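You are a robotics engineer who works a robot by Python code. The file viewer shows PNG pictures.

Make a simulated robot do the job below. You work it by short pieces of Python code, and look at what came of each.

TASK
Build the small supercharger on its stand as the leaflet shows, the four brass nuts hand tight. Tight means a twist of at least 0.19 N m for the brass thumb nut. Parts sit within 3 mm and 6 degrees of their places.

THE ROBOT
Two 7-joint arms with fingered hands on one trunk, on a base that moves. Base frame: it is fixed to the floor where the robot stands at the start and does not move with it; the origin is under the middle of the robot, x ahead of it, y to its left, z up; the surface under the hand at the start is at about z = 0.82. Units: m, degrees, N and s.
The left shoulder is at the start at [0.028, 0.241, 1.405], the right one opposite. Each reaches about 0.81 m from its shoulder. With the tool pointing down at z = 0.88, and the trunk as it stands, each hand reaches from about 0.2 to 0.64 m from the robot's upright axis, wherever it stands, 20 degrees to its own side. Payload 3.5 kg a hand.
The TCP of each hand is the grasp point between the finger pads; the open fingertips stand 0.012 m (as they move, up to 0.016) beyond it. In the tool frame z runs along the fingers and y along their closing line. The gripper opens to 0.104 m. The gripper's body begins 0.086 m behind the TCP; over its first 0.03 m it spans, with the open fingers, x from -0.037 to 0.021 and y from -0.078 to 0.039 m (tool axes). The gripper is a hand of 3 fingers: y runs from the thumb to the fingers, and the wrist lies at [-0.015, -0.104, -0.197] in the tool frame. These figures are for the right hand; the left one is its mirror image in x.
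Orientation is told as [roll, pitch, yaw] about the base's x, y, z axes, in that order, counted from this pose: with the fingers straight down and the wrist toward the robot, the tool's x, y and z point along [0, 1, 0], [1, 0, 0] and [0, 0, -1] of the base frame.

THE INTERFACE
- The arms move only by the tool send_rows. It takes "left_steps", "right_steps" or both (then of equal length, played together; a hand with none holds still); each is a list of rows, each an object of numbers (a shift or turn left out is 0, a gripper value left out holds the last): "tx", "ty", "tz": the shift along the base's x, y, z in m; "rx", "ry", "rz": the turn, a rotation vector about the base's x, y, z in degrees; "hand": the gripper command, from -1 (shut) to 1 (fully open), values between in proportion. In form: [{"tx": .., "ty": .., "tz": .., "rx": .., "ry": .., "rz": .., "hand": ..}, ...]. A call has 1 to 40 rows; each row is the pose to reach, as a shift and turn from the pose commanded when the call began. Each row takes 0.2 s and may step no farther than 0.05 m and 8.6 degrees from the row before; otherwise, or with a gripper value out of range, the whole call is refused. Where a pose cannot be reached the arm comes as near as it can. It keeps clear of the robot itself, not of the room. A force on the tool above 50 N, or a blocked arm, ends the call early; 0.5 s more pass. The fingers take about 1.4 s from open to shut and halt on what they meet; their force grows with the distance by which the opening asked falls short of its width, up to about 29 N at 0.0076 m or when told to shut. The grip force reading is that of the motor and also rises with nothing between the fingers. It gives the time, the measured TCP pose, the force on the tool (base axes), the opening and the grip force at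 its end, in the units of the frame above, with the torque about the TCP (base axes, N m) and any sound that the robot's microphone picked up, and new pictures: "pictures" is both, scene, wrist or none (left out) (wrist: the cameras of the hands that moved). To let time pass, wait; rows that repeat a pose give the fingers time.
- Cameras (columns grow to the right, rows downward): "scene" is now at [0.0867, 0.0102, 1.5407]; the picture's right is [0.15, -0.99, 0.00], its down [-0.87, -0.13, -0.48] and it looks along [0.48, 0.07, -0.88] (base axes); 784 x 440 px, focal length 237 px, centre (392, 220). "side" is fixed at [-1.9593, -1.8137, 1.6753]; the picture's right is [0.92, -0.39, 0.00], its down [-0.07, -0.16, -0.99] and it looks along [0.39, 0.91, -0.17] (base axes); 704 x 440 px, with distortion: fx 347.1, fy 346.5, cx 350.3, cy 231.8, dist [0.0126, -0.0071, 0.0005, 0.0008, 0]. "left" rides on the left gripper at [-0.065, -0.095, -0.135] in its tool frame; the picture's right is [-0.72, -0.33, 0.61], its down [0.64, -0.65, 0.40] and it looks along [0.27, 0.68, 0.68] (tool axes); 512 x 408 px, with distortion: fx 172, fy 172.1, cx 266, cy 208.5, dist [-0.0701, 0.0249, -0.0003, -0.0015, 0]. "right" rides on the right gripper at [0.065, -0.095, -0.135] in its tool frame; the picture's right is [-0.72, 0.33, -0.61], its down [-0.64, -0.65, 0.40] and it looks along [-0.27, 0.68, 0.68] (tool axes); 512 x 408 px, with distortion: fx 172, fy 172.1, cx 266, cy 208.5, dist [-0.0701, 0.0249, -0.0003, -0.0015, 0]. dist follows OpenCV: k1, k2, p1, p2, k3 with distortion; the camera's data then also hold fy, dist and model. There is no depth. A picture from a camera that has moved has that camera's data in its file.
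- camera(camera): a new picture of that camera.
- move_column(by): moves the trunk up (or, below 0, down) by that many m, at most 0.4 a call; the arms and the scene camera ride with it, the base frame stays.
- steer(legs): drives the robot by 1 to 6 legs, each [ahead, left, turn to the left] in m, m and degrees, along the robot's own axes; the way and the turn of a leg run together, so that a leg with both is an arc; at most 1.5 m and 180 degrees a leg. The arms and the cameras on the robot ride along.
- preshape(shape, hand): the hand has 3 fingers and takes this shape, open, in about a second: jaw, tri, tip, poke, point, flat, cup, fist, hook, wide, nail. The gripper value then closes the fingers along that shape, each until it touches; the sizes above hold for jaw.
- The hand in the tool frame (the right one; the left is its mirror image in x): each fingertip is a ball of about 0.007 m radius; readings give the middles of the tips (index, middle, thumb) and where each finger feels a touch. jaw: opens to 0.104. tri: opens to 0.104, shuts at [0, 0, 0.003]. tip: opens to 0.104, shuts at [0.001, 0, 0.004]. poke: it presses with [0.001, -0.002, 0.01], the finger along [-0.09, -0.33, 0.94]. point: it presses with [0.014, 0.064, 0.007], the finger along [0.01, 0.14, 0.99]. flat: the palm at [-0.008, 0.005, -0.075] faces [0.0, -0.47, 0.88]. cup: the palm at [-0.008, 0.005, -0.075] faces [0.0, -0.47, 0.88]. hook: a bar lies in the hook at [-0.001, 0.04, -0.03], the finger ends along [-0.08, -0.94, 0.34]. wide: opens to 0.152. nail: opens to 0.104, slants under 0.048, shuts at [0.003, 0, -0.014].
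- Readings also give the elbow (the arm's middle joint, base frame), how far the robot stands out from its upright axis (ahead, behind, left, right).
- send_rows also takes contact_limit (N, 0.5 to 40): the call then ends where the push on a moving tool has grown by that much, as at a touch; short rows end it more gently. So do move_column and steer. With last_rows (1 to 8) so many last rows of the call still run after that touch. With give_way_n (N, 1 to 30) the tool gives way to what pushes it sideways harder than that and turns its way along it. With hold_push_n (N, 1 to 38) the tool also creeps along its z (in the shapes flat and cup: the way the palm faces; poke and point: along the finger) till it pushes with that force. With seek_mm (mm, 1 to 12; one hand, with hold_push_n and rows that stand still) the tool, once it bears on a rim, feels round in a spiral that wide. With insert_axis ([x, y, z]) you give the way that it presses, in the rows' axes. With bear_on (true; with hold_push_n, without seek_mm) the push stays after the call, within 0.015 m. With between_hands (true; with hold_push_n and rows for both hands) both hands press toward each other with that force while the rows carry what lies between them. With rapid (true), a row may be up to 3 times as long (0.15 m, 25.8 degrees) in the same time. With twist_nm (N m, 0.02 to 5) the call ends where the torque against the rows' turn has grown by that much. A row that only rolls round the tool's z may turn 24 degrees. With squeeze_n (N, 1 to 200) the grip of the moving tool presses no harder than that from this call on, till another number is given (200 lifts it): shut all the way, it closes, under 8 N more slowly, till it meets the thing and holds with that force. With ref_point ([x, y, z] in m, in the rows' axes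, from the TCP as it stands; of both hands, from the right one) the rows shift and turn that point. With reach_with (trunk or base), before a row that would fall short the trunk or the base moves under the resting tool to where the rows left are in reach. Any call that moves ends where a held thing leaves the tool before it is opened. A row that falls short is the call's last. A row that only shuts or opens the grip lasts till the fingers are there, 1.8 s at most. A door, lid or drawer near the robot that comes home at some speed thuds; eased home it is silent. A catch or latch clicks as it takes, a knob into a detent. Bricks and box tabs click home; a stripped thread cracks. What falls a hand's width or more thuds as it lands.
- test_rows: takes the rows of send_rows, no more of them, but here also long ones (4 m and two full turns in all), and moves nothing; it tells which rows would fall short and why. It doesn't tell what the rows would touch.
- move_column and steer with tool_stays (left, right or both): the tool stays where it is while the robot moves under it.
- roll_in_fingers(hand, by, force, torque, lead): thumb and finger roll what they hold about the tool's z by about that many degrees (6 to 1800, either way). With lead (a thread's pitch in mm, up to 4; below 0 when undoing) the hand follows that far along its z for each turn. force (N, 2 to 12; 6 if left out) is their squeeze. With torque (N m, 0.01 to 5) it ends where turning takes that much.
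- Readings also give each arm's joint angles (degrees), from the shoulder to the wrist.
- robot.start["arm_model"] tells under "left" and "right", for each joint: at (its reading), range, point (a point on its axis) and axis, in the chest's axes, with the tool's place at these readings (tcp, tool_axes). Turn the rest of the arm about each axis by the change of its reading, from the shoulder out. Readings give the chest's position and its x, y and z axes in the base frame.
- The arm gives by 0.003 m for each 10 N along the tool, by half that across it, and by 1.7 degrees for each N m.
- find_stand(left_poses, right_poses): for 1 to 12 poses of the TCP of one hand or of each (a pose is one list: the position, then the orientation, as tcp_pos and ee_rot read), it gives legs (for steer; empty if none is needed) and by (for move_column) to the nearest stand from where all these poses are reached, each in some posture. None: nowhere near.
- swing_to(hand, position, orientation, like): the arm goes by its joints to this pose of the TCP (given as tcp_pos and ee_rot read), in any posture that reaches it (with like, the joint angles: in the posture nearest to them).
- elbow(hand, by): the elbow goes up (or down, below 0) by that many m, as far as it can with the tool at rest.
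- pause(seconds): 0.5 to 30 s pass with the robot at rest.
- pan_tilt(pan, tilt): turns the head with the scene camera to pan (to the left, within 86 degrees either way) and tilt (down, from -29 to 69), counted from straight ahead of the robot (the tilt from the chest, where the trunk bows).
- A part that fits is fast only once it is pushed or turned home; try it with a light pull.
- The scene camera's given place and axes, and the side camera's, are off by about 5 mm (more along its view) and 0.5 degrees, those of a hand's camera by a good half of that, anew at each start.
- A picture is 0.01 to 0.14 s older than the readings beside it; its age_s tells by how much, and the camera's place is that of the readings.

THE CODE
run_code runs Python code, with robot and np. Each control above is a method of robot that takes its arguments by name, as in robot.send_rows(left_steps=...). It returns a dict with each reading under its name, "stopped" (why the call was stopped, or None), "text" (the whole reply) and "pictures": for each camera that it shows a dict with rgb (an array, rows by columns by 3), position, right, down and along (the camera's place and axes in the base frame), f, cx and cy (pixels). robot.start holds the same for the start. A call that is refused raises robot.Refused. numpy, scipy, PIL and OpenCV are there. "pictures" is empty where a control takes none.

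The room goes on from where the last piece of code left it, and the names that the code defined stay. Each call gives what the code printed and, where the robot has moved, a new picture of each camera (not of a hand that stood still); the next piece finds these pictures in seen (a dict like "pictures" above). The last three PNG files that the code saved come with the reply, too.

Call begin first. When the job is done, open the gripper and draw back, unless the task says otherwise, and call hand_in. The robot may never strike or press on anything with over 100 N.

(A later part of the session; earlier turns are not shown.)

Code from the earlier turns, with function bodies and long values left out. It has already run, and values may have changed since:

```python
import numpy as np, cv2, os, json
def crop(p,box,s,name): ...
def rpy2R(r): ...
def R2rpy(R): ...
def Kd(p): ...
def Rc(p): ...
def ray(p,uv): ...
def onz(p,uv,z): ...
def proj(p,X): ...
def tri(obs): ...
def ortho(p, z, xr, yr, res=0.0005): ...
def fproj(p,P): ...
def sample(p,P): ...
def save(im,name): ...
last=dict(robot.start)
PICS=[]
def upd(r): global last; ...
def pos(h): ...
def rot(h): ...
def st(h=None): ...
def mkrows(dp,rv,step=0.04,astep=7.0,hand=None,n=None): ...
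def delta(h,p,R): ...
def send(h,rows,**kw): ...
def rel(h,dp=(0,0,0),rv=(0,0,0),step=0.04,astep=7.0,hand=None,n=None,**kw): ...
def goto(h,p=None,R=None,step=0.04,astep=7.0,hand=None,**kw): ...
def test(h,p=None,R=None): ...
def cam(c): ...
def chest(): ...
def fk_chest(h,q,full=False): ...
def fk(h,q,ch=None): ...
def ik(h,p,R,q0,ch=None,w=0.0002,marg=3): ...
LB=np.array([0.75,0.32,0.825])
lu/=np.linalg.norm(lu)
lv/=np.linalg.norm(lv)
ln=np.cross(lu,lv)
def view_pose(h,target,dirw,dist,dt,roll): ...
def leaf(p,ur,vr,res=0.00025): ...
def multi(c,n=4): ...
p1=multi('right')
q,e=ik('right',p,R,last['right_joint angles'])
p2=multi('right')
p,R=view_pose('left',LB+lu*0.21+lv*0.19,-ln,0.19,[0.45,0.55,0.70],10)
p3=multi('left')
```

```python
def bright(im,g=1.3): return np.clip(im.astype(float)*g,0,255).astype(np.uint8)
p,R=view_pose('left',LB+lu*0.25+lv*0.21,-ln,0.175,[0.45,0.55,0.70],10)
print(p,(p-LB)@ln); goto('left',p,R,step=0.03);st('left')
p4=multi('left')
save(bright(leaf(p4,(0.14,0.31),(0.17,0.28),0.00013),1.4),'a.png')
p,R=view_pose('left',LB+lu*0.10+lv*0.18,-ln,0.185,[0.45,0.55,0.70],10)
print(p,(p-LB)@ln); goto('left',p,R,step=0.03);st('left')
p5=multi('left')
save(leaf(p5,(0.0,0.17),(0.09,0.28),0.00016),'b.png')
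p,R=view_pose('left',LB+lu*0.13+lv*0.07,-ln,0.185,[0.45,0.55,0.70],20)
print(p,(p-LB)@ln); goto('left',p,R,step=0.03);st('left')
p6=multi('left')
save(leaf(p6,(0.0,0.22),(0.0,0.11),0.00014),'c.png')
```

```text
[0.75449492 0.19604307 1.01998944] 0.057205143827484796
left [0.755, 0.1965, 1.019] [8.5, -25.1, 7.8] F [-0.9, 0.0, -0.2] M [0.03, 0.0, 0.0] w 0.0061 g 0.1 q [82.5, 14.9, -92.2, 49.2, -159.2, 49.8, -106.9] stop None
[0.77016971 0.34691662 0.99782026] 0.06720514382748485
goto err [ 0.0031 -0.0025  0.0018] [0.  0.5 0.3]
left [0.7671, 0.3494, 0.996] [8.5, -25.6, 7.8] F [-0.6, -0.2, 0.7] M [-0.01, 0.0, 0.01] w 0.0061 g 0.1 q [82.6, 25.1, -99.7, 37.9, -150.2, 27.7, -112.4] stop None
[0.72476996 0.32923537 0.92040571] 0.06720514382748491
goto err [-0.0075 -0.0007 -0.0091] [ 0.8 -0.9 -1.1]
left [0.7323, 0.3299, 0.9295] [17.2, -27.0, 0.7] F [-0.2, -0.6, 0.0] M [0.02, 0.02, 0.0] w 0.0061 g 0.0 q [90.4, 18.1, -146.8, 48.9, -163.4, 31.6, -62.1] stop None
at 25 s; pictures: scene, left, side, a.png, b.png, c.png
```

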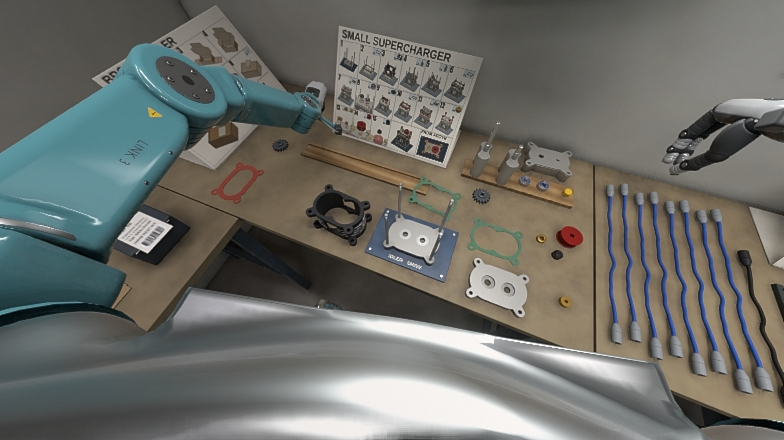

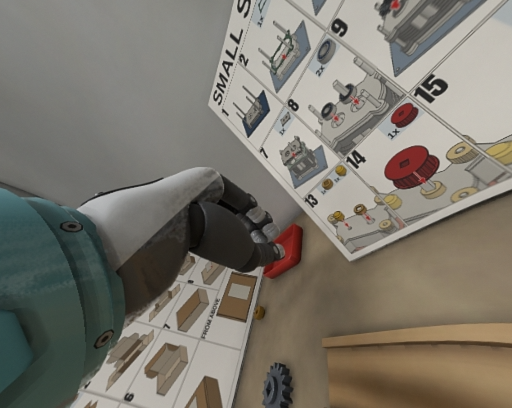

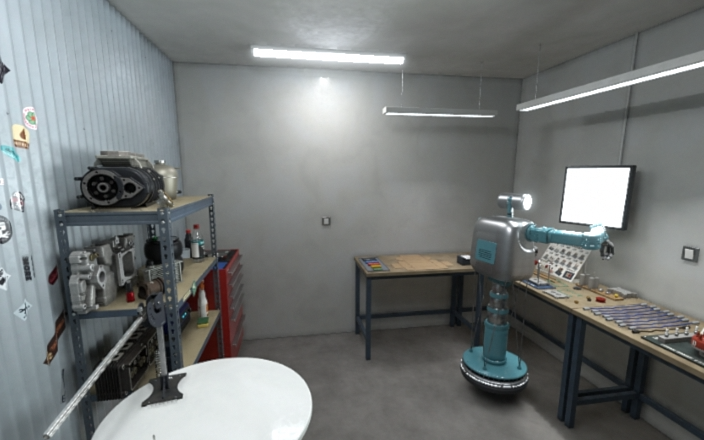

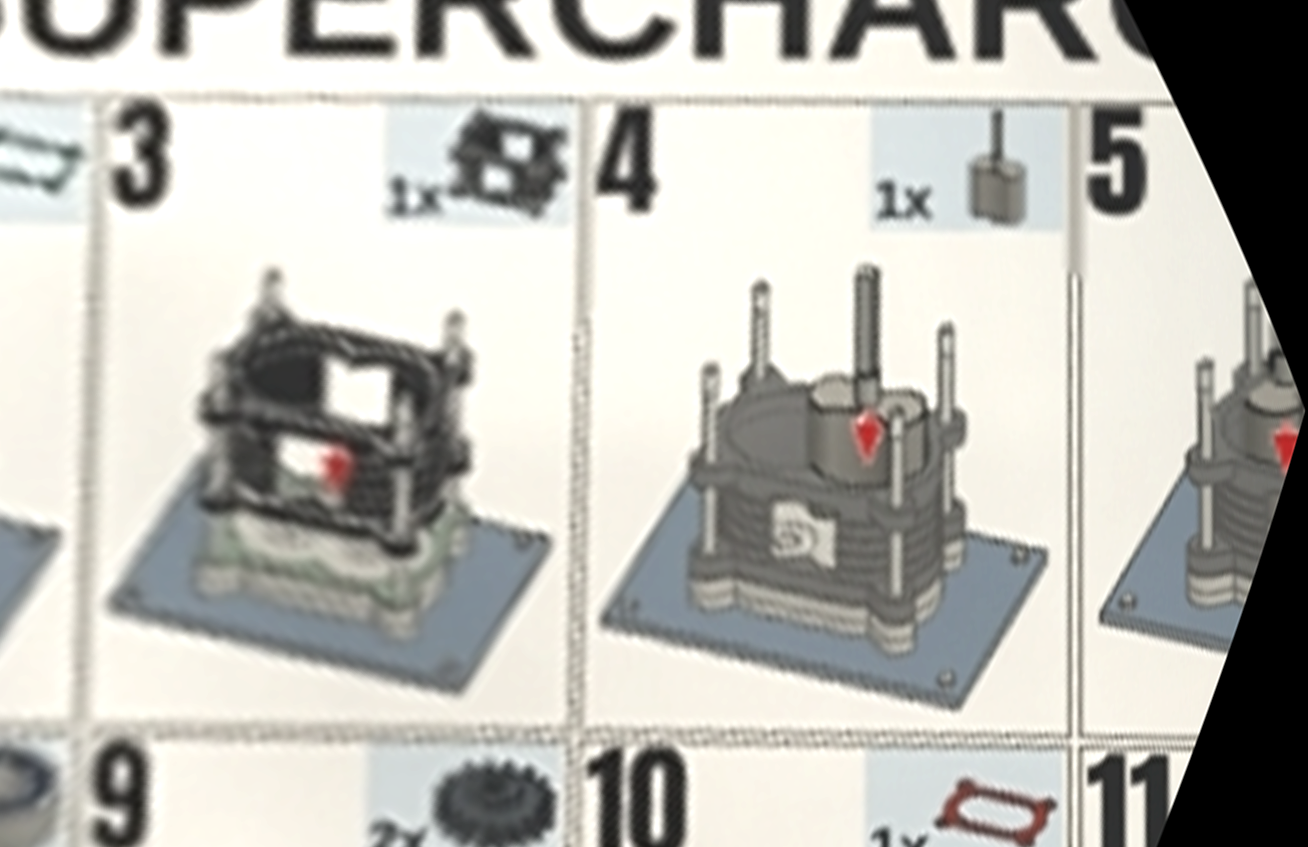

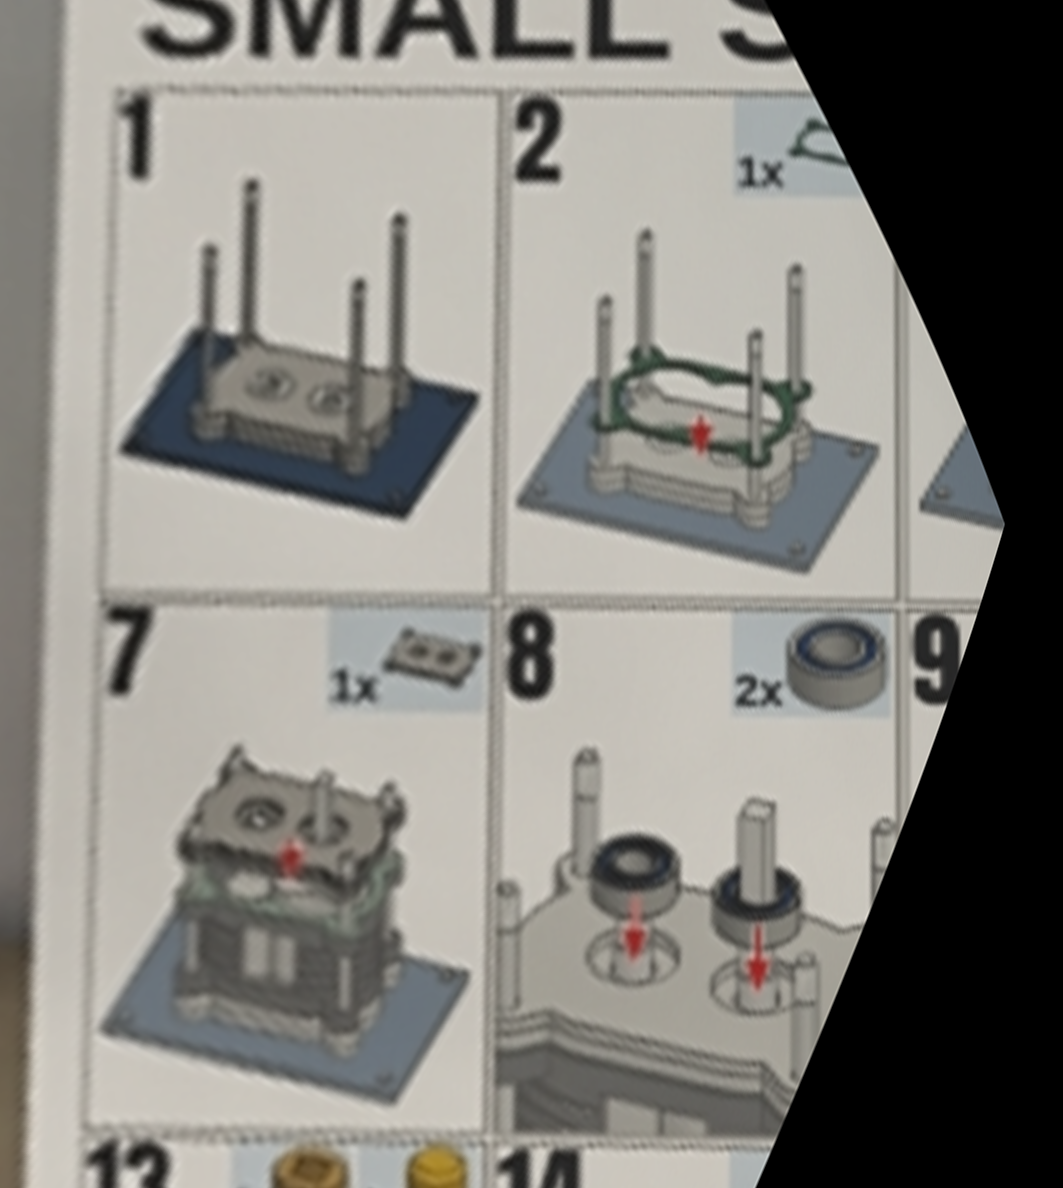

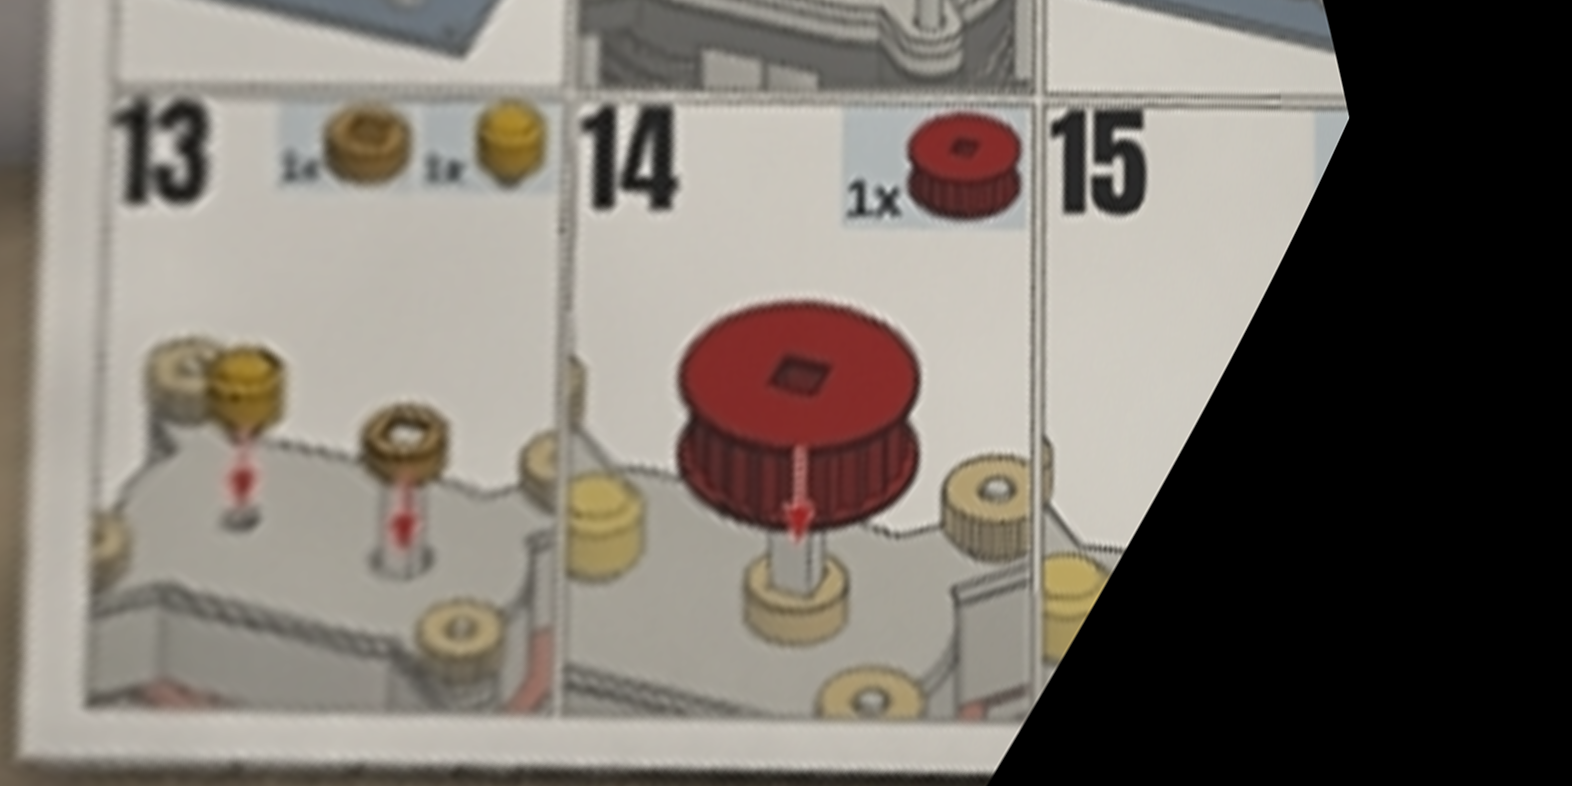

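```python
p,R=view_pose('left',LB+lu*0.20+lv*0.11,-ln,0.18,[0.45,0.55,0.70],10)
print(p,(p-LB)@ln); goto('left',p,R,step=0.03);st('left')
p7=multi('left')
save(bright(leaf(p7,(0.07,0.25),(0.0,0.19),0.00015),1.2),'a.png')
goto('left',[0.6,0.30,1.05],[0,0,0]);st('left')
save(bright(leaf(p1,(0.27,0.42),(0.10,0.27),0.00014),1.5),'b.png')
```

```text
[0.71864893 0.25694142 0.93320548] 0.06220514382748481
goto err [0.002  0.0033 0.002 ] [-0.2  0.2 -0.3]
left [0.7166, 0.2536, 0.9312] [8.8, -25.4, 8.2] F [-0.2, 0.4, 0.1] M [0.0, -0.03, 0.01] w 0.0061 g 0.1 q [89.5, 18.6, -131.1, 57.9, -158.3, 42.7, -71.0] stop None
left [0.6012, 0.2999, 1.0505] [-0.4, -0.3, -0.3] F [-0.3, -0.5, -0.3] M [-0.05, 0.0, 0.02] w 0.0061 g 0.0 q [111.2, 48.3, -120.8, 88.7, -107.6, 44.6, -128.3] stop None
at 28 s; pictures: scene, left, side, a.png, b.png
```

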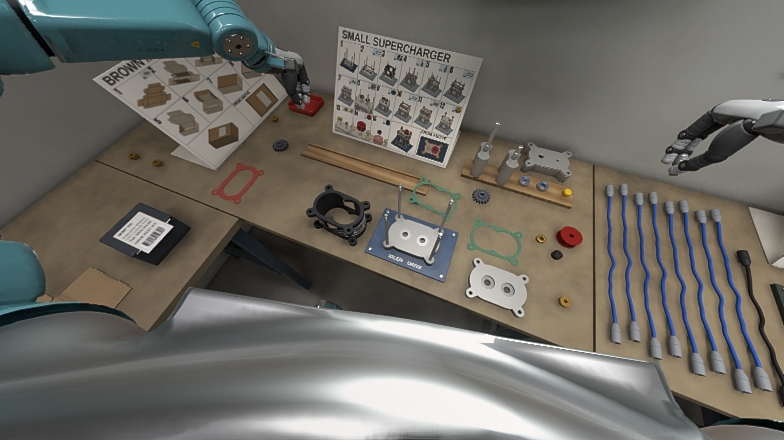

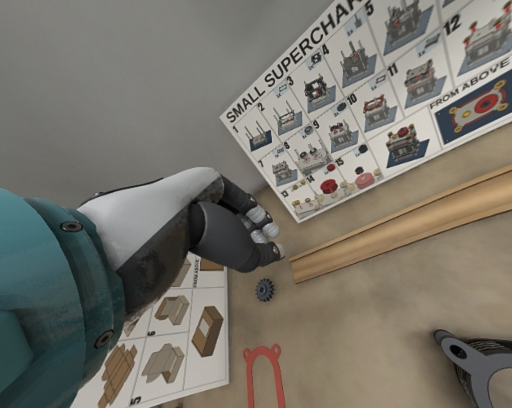

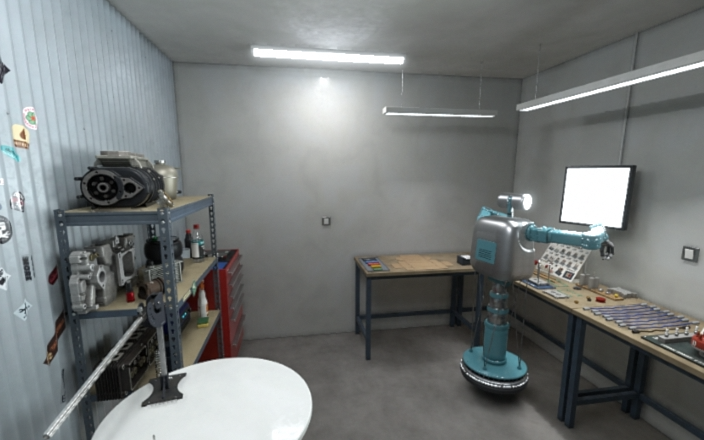

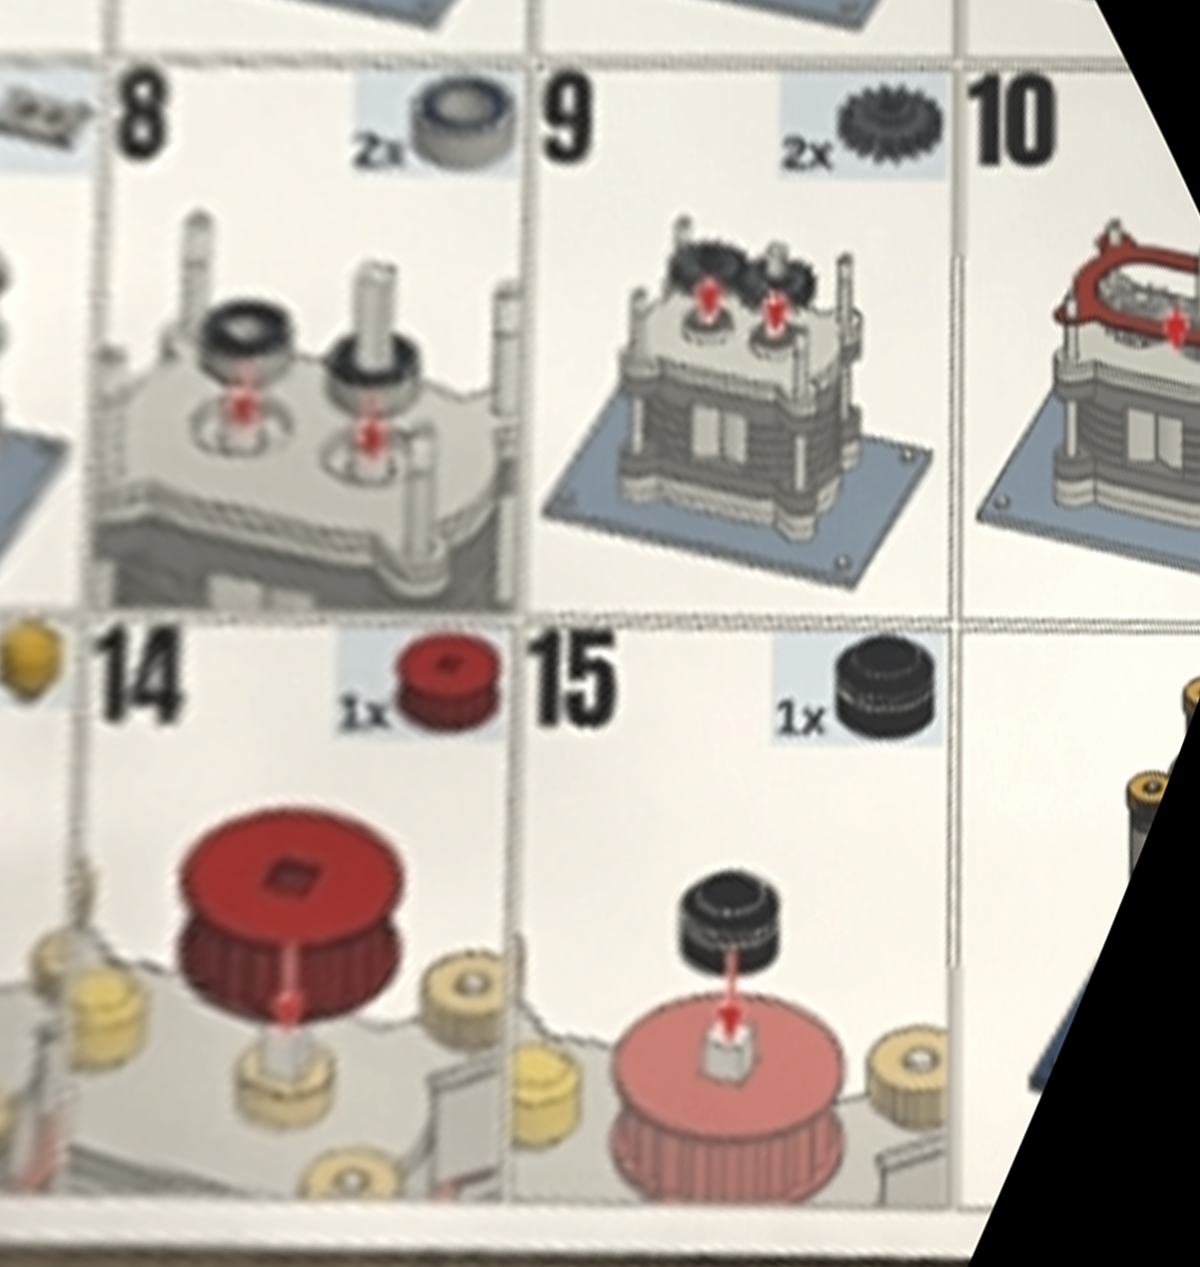

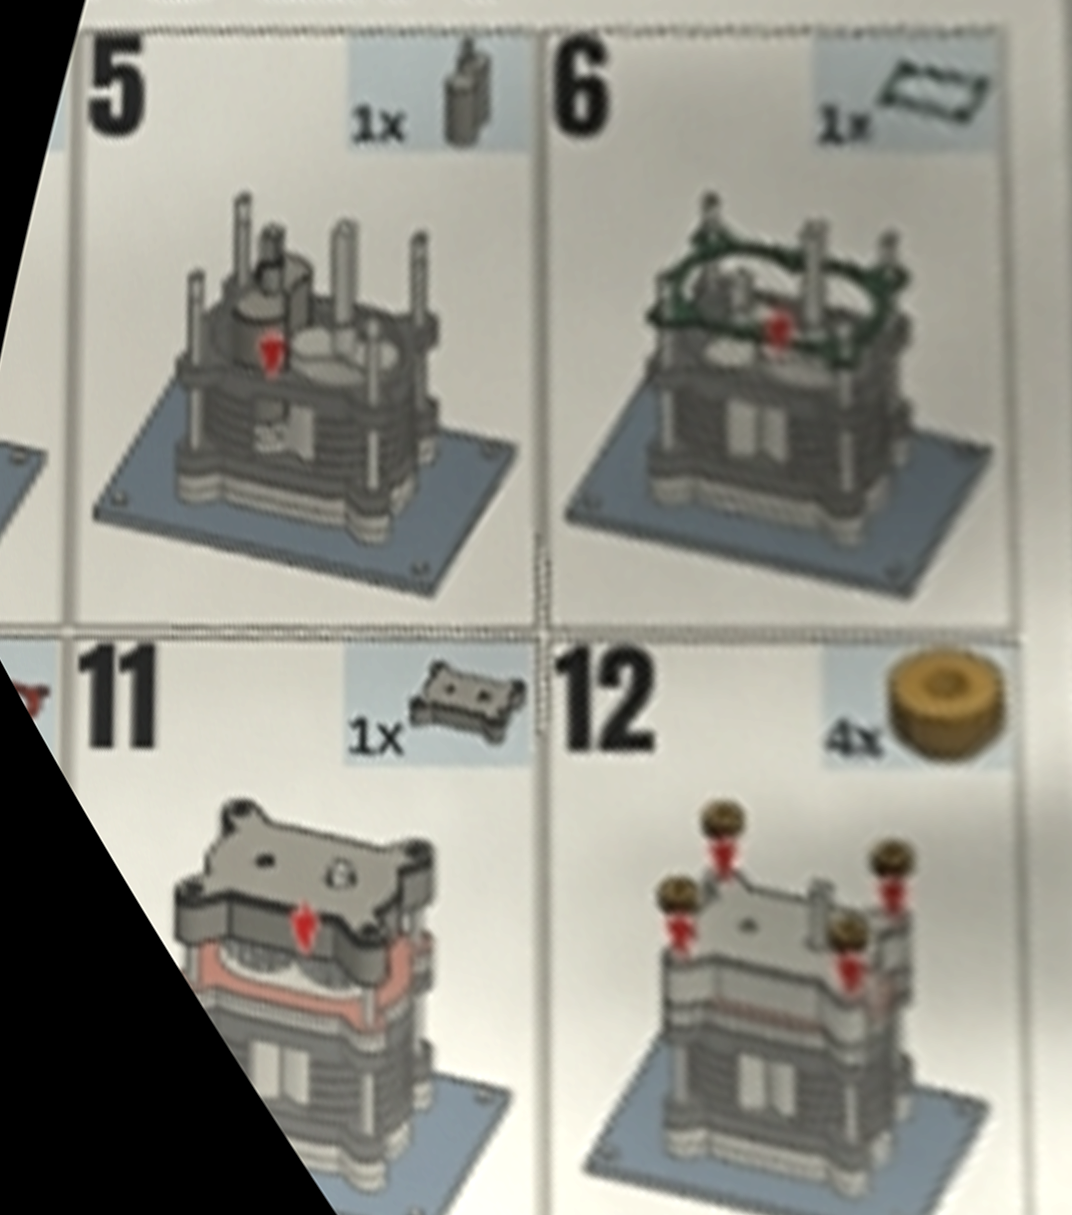

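```python
np.set_printoptions(suppress=True,linewidth=160,precision=4)
for p in PICS:
    if p.get('tcp') is not None:
        t,R=p['tcp']
        print(R.T@(np.array(p['position'])-t), R.T@np.array(p['along']), R.T@np.array(p['right']))
a=[robot.camera(camera='left')['pictures']['left'] for i in range(3)]
print([x['position'] for x in a]); print(np.std(a[0]['rgb'].astype(float)-a[1]['rgb'].astype(float)))
for i in range(3):
    r=upd(robot.pause(seconds=0.5)); st()
print(r['text'])
```

```text
[ 0.0654 -0.0939 -0.1346] [-0.2694  0.6841  0.6778] [-0.7198  0.3245 -0.6136]
[ 0.0661 -0.0936 -0.1345] [-0.2687  0.6824  0.6798] [-0.7198  0.3267 -0.6125]
[-0.0631 -0.0962 -0.136 ] [0.269  0.6857 0.6764] [-0.7201 -0.3232  0.6139]
[-0.0644 -0.0965 -0.137 ] [0.2685 0.6831 0.6792] [-0.7198 -0.3263  0.6127]
[-0.0638 -0.0942 -0.136 ] [0.2691 0.6833 0.6787] [-0.7188 -0.3264  0.6138]
[-0.0647 -0.0941 -0.1356] [0.27   0.6832 0.6786] [-0.7201 -0.3247  0.6131]
[-0.0648 -0.0944 -0.1358] [0.2692 0.6822 0.6799] [-0.7191 -0.3272  0.613 ]
[array([0.5047, 0.2371, 1.1849]), array([0.5047, 0.2371, 1.1849]), array([0.5047, 0.2371, 1.1849])]
1.1268809873673569
left [0.6012, 0.3, 1.0504] [-0.4, -0.2, -0.2] F [-0.9, 0.0, 0.2] M [0.02, 0.0, 0.0] w 0.0061 g 0.2 q [111.2, 48.1, -120.9, 88.5, -107.4, 44.7, -128.4] stop None
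right [0.4484, -0.4211, 1.1188] [-0.1, 0.3, -10.3] F [0.7, 0.1, 0.4] M [0.0, 0.0, 0.02] w 0.0062 g 0.0 q [103.6, 86.4, -91.5, 118.3, -111.3, 69.7, -134.5] stop None
left [0.6012, 0.3, 1.0504] [-0.4, -0.2, -0.2] F [-0.8, -0.8, 0.4] M [-0.01, 0.01, -0.01] w 0.0061 g 0.1 q [111.2, 48.1, -120.9, 88.5, -107.4, 44.7, -128.4] stop None
right [0.4484, -0.421, 1.1188] [-0.1, 0.3, -10.3] F [0.0, 0.2, 0.9] M [0.02, -0.02, 0.0] w 0.0062 g 0.1 q [103.6, 86.4, -91.5, 118.3, -111.3, 69.7, -134.5] stop None
left [0.6012, 0.3, 1.0505] [-0.4, -0.2, -0.2] F [-0.2, 0.8, 0.4] M [-0.01, 0.0, 0.0] w 0.0061 g 0.0 q [111.2, 48.1, -120.9, 88.5, -107.4, 44.7, -128.4] stop None
right [0.4484, -0.421, 1.1188] [-0.1, 0.3, -10.3] F [-0.5, 0.5, 0.5] M [-0.01, -0.01, -0.03] w 0.0062 g 0.1 q [103.6, 86.4, -91.5, 118.3, -111.3, 69.7, -134.5] stop None
time: 29.0
left_tcp_pos: [0.6012, 0.3, 1.0505]
left_ee_rot: [-0.4, -0.2, -0.2]
left_wrist_force: [-0.2, 0.8, 0.4]
left_mean force: [-0.37, -0.18, -0.32]
left_moment: [-0.01, 0.0, 0.0]
left_width: 0.0061
left_finger_force: 0.0
left_shape: jaw
left_fingertips: [[-0.0059, 0.0105, 0.0035], [0.0113, 0.0106, 0.0036], [0.0, -0.0122, 0.0032]]
left_joint angles: [111.2, 48.1, -120.9, 88.5, -107.4, 44.7, -128.4]
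left_elbow: [0.265, 0.4506, 1.3249]
right_tcp_pos: [0.4484, -0.421, 1.1188]
right_ee_rot: [-0.1, 0.3, -10.3]
right_wrist_force: [-0.5, 0.5, 0.5]
right_mean force: [-0.24, 0.19, 0.54]
right_moment: [-0.01, -0.01, -0.03]
right_width: 0.0062
right_finger_force: 0.1
right_shape: jaw
right_fingertips: [[0.0062, 0.0112, 0.0042], [-0.0109, 0.0111, 0.0034], [-0.0002, -0.0119, 0.0031]]
right_joint angles: [103.6, 86.4, -91.5, 118.3, -111.3, 69.7, -134.5]
right_elbow: [0.0954, -0.5403, 1.2827]
trunk travel left (down, up): [-0.37, 0.384]
robot x, y, heading: [0.002, -0.0014, -0.1]
stands out: [0.652, 0.24, 0.524, 0.603]
chest position: [0.0282, 0.0008, 1.2781]
chest axes: [[0.997, 0.0, -0.0773], [0.0, 1.0, 0.0], [0.0773, 0.0, 0.997]]
head pan, tilt: [8.8, 61.3]
at 29 s; pictures: scene, side
```

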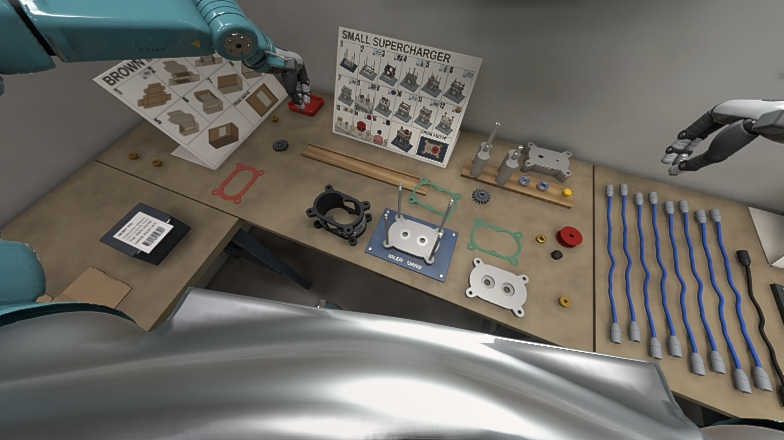

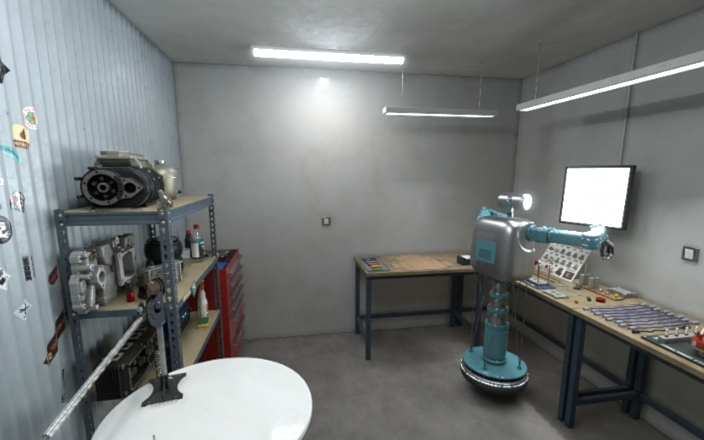

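```python
goto('left',[0.42,0.48,1.12],[0,0,20])
r=upd(robot.move_column(by=0.10));st();print(last['chest position'])
def scan(h,p,yaws,q0s=None):
    for q0 in q0s or [last[h+'_joint angles']]:
        out=[]
        for y in yaws:
            q,e=ik(h,p,[0,0,y],np.array(q0,float))
            out.append((y,round(e,3),q.round(0).astype(int).tolist()))
        for o in out: print(o)
        print()
scan('right',[0.37,-0.01,0.9],range(-100,141,20),[last['right_joint angles'],[20,25,-20,110,15,-90,-30]])
```

```text
goto err [-0.0031 -0.0046 -0.0025] [ 0.1 -0.2 -0.1]
left [0.4208, 0.4826, 1.2209] [0.0, 0.2, 20.2] F [-0.4, -0.1, 1.2] M [0.02, 0.01, -0.02] w 0.0061 g 0.0 q [85.4, 91.4, -75.1, 114.3, -112.1, 71.1, -134.0] stop None
right [0.4499, -0.4204, 1.2177] [-0.1, 0.3, -10.4] F [-0.2, 0.4, -0.1] M [-0.01, 0.02, 0.03] w 0.0062 g 0.1 q [67.7, 82.0, -55.9, 114.6, -113.5, 73.2, -136.7] stop None
[0.012, 0.0003, 1.3761]
(-100, np.float64(0.0), [48, -15, -81, 48, -145, 112, -16])
(-80, np.float64(0.0), [47, -9, -86, 61, -151, 112, -28])
(-60, np.float64(0.0), [50, -4, -95, 73, -153, 108, -38])
(-40, np.float64(0.0), [58, 0, -108, 84, -149, 99, -43])
(-20, np.float64(0.0), [57, 7, -107, 93, -160, 92, -59])
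(0, np.float64(0.0), [65, 10, -118, 99, -161, 77, -65])
(20, np.float64(0.001), [85, 0, -144, 101, -161, 55, -51])
(40, np.float64(0.005), [49, 26, -93, 100, -161, 51, -127])
(60, np.float64(0.0), [45, 28, -85, 97, -144, 42, -163])
(80, np.float64(0.0), [79, 18, -129, 89, -115, 11, -169])
(100, np.float64(0.016), [86, 9, -144, 84, -161, -11, -128])
(120, np.float64(0.048), [85, 9, -144, 81, -161, -19, -144])
(140, np.float64(0.086), [84, 9, -144, 82, -161, -21, -159])

(-100, np.float64(0.0), [48, -15, -81, 48, 35, -112, 164])
(-80, np.float64(0.0), [23, -20, -45, 61, -29, -112, 122])
(-60, np.float64(0.0), [12, -20, -40, 73, -45, -101, 98])
(-40, np.float64(0.0), [6, -15, -42, 84, -45, -91, 79])
(-20, np.float64(0.0), [2, -10, -41, 93, -39, -80, 60])
(0, np.float64(0.0), [1, -4, -40, 99, -27, -72, 41])
(20, np.float64(0.0), [5, 4, -41, 101, -9, -66, 24])
(40, np.float64(0.0), [5, 5, -35, 101, 9, -63, -5])
(60, np.float64(0.0), [13, 11, -38, 97, 29, -64, -23])
(80, np.float64(0.0), [19, 11, -38, 89, 44, -69, -46])
(100, np.float64(0.0), [23, 5, -34, 80, 50, -81, -69])
(120, np.float64(0.0), [29, 0, -33, 69, 51, -91, -89])
(140, np.float64(0.0), [39, -1, -44, 56, 60, -95, -104])
at 33 s; pictures: scene, right, left, side
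```

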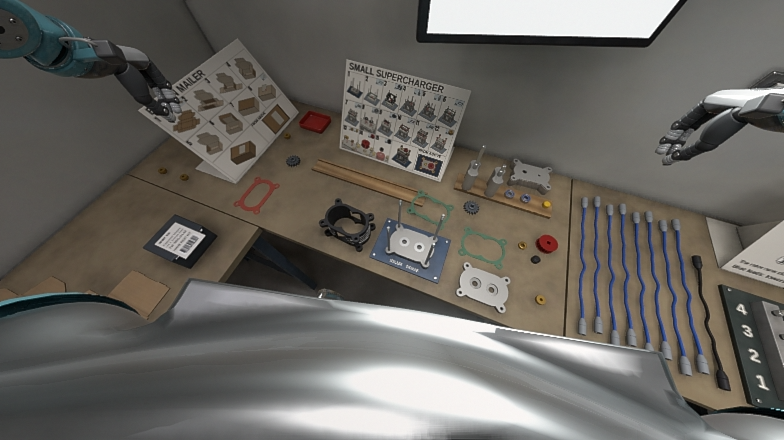

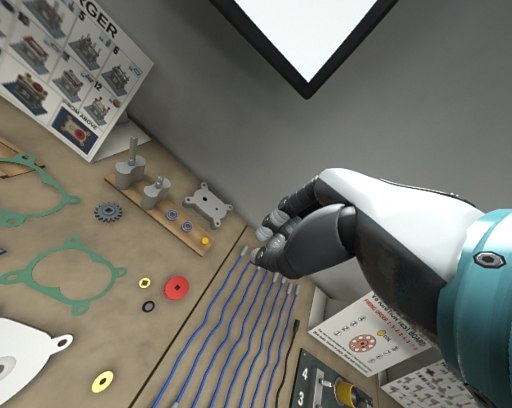

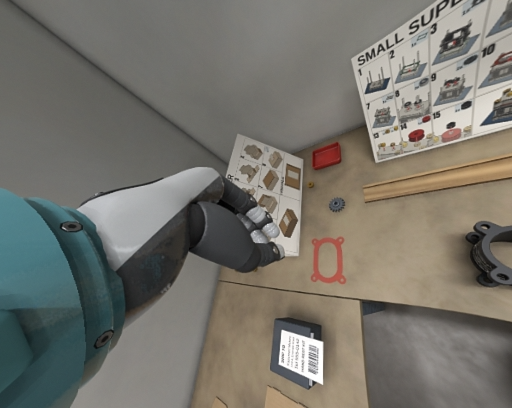

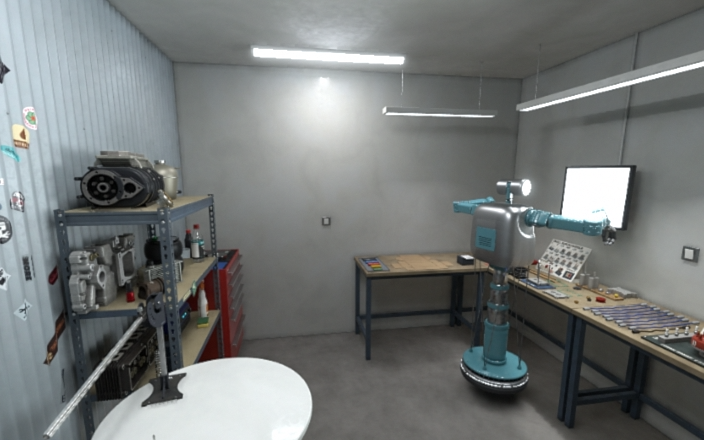

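```python
for h,p,y in (('right',[0.42,-0.36,1.17],0),('left',[0.42,0.42,1.17],0)):
    q,e=ik(h,p,[0,0,y],np.array([45,55,-50,120,50,-85,35.]));print(q,e)
    try:
        r=upd(robot.swing_to(hand=h,position=p,orientation=[0,0,y],like=[float(x) for x in q]));st(h)
    except robot.Refused as ex: print(ex)
```

```text
[ 44.9652  82.3888 -41.8462 126.2444  60.9113 -67.1466  45.4912] 2.9907187752396486e-07
right [0.4208, -0.3606, 1.1707] [-0.1, 0.0, 0.0] F [-0.4, -0.2, -0.2] M [0.0, -0.01, 0.01] w 0.0062 g 0.0 q [45.4, 82.2, -42.2, 126.1, 60.9, -67.4, 45.4] stop None
[ 47.9104  90.8537 -48.204  119.0642  69.2674 -56.0576  35.026 ] 4.000302000812944e-07
left [0.4197, 0.4201, 1.17] [-0.1, -0.3, 0.1] F [-0.6, 0.3, -0.5] M [-0.01, -0.05, 0.0] w 0.0061 g 0.1 q [59.9, 90.8, -60.2, 119.1, 69.0, -56.0, 35.3] stop None
at 42 s; pictures: scene, right, left, side
```

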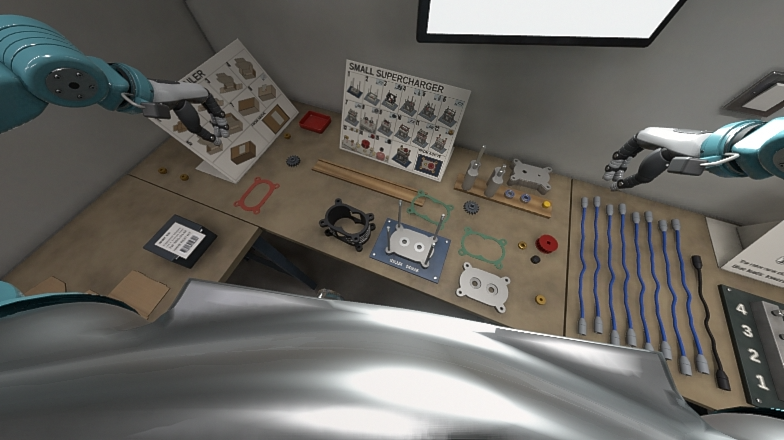

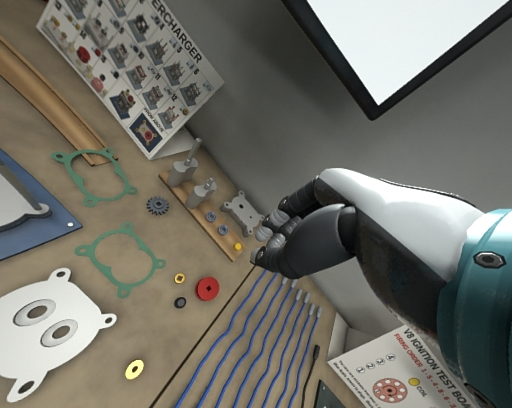

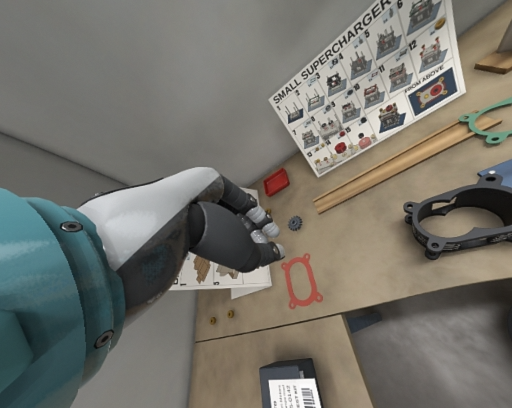

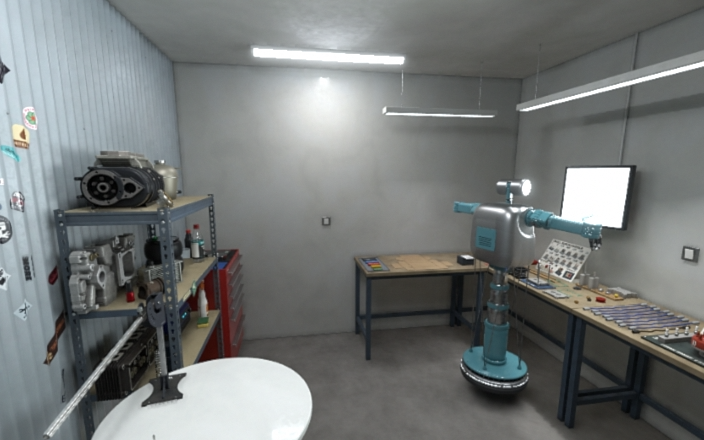

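```python
SUR=[]
poses=[([0.42,-0.2,1.06],[0,0,0]),([0.47,-0.08,1.05],[0,0,-13]),([0.45,-0.12,1.05],[0,0,-50]),([0.47,-0.05,1.05],[0,20,-10]),([0.42,0.0,1.05],[0,0,30]),
([0.45,0.04,1.05],[0,0,70]),([0.42,0.06,1.05],[0,0,105]),([0.42,-0.06,1.05],[-15,15,80]),([0.42,-0.14,1.05],[20,0,40]),([0.45,-0.2,1.04],[-15,10,20])]
for p,r in poses:
    t=test('right',p,r)
    if not t.startswith('every'): print(p,r,t);continue
    goto('right',p,r);st('right');SUR.append(multi('right',2))
def mont(ims,n=3):
    ims=list(ims)
    H=max(i.shape[0] for i in ims);W=max(i.shape[1] for i in ims)
    ims=[np.pad(i,((0,H-i.shape[0]),(0,W-i.shape[1]),(0,0))) for i in ims]
    while len(ims)%n: ims.append(np.zeros_like(ims[0]))
    return np.vstack([np.hstack(ims[i:i+n]) for i in range(0,len(ims),n)])
save(mont([p['rgb'] for p in SUR]),'a.png')
```

```text
right [0.4219, -0.1986, 1.0603] [-0.2, 0.0, 0.0] F [0.6, -0.4, -0.5] M [-0.02, 0.03, -0.02] w 0.0062 g 0.1 q [40.6, 49.3, -56.1, 127.2, 26.8, -84.8, 63.2] stop None
goto err [0.0004 0.003  0.0022] [-0.5  0.2 -0. ]
right [0.4696, -0.083, 1.0478] [0.5, -0.1, -13.0] F [0.2, 0.1, 0.2] M [0.0, -0.02, 0.0] w 0.0062 g 0.0 q [48.2, 20.7, -63.6, 106.5, 14.8, -98.8, 75.1] stop None
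goto err [ 0.0036 -0.0006 -0.0026] [-0.  -0.1  0.5]
right [0.4464, -0.1194, 1.0526] [-0.1, 0.1, -50.5] F [-0.3, 0.2, 0.0] M [0.0, -0.01, 0.0] w 0.0062 g 0.1 q [65.0, 20.2, -82.5, 102.3, 34.6, -115.5, 122.3] stop None
right [0.4704, -0.0476, 1.0484] [0.1, 20.1, -9.4] F [-0.4, -0.5, -0.1] M [-0.03, -0.02, 0.0] w 0.0062 g 0.1 q [71.0, 18.0, -81.6, 88.0, 53.6, -87.3, 78.1] stop None
right [0.4212, 0.0, 1.0502] [0.0, -0.1, 30.1] F [0.5, 0.9, 0.0] M [0.0, 0.02, -0.03] w 0.0062 g 0.0 q [68.4, 25.0, -89.2, 111.4, 34.5, -69.7, 62.4] stop None
right [0.4489, 0.0398, 1.049] [-0.1, 0.1, 69.9] F [0.1, 0.2, -0.7] M [-0.01, 0.02, 0.0] w 0.0062 g 0.0 q [77.6, 19.7, -94.8, 90.0, 74.4, -43.6, 3.1] stop None
right [0.4198, 0.0602, 1.0515] [0.0, -0.2, 105.0] F [1.7, 0.0, 0.2] M [0.0, -0.02, -0.01] w 0.0062 g 0.0 q [74.1, 12.2, -87.8, 76.4, 101.0, -57.5, -49.6] stop None
right [0.4212, -0.0607, 1.049] [-15.0, 15.1, 79.6] F [0.2, -0.5, 0.3] M [0.01, -0.03, -0.04] w 0.0062 g 0.0 q [82.8, 29.9, -100.8, 108.1, 62.8, -56.2, -0.1] stop None
right [0.4207, -0.1389, 1.0494] [19.9, -0.2, 40.2] F [-0.3, 0.6, 0.6] M [0.04, -0.01, -0.01] w 0.0062 g 0.0 q [70.4, 55.0, -91.0, 107.2, 83.9, -35.7, 14.0] stop None
right [0.4495, -0.2009, 1.0396] [-14.9, 10.1, 19.9] F [0.3, 0.2, 0.3] M [-0.01, -0.03, 0.02] w 0.0062 g 0.1 q [77.6, 45.7, -97.1, 113.6, 43.2, -72.2, 52.2] stop None
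at 58 s; pictures: scene, right, side, a.png
```

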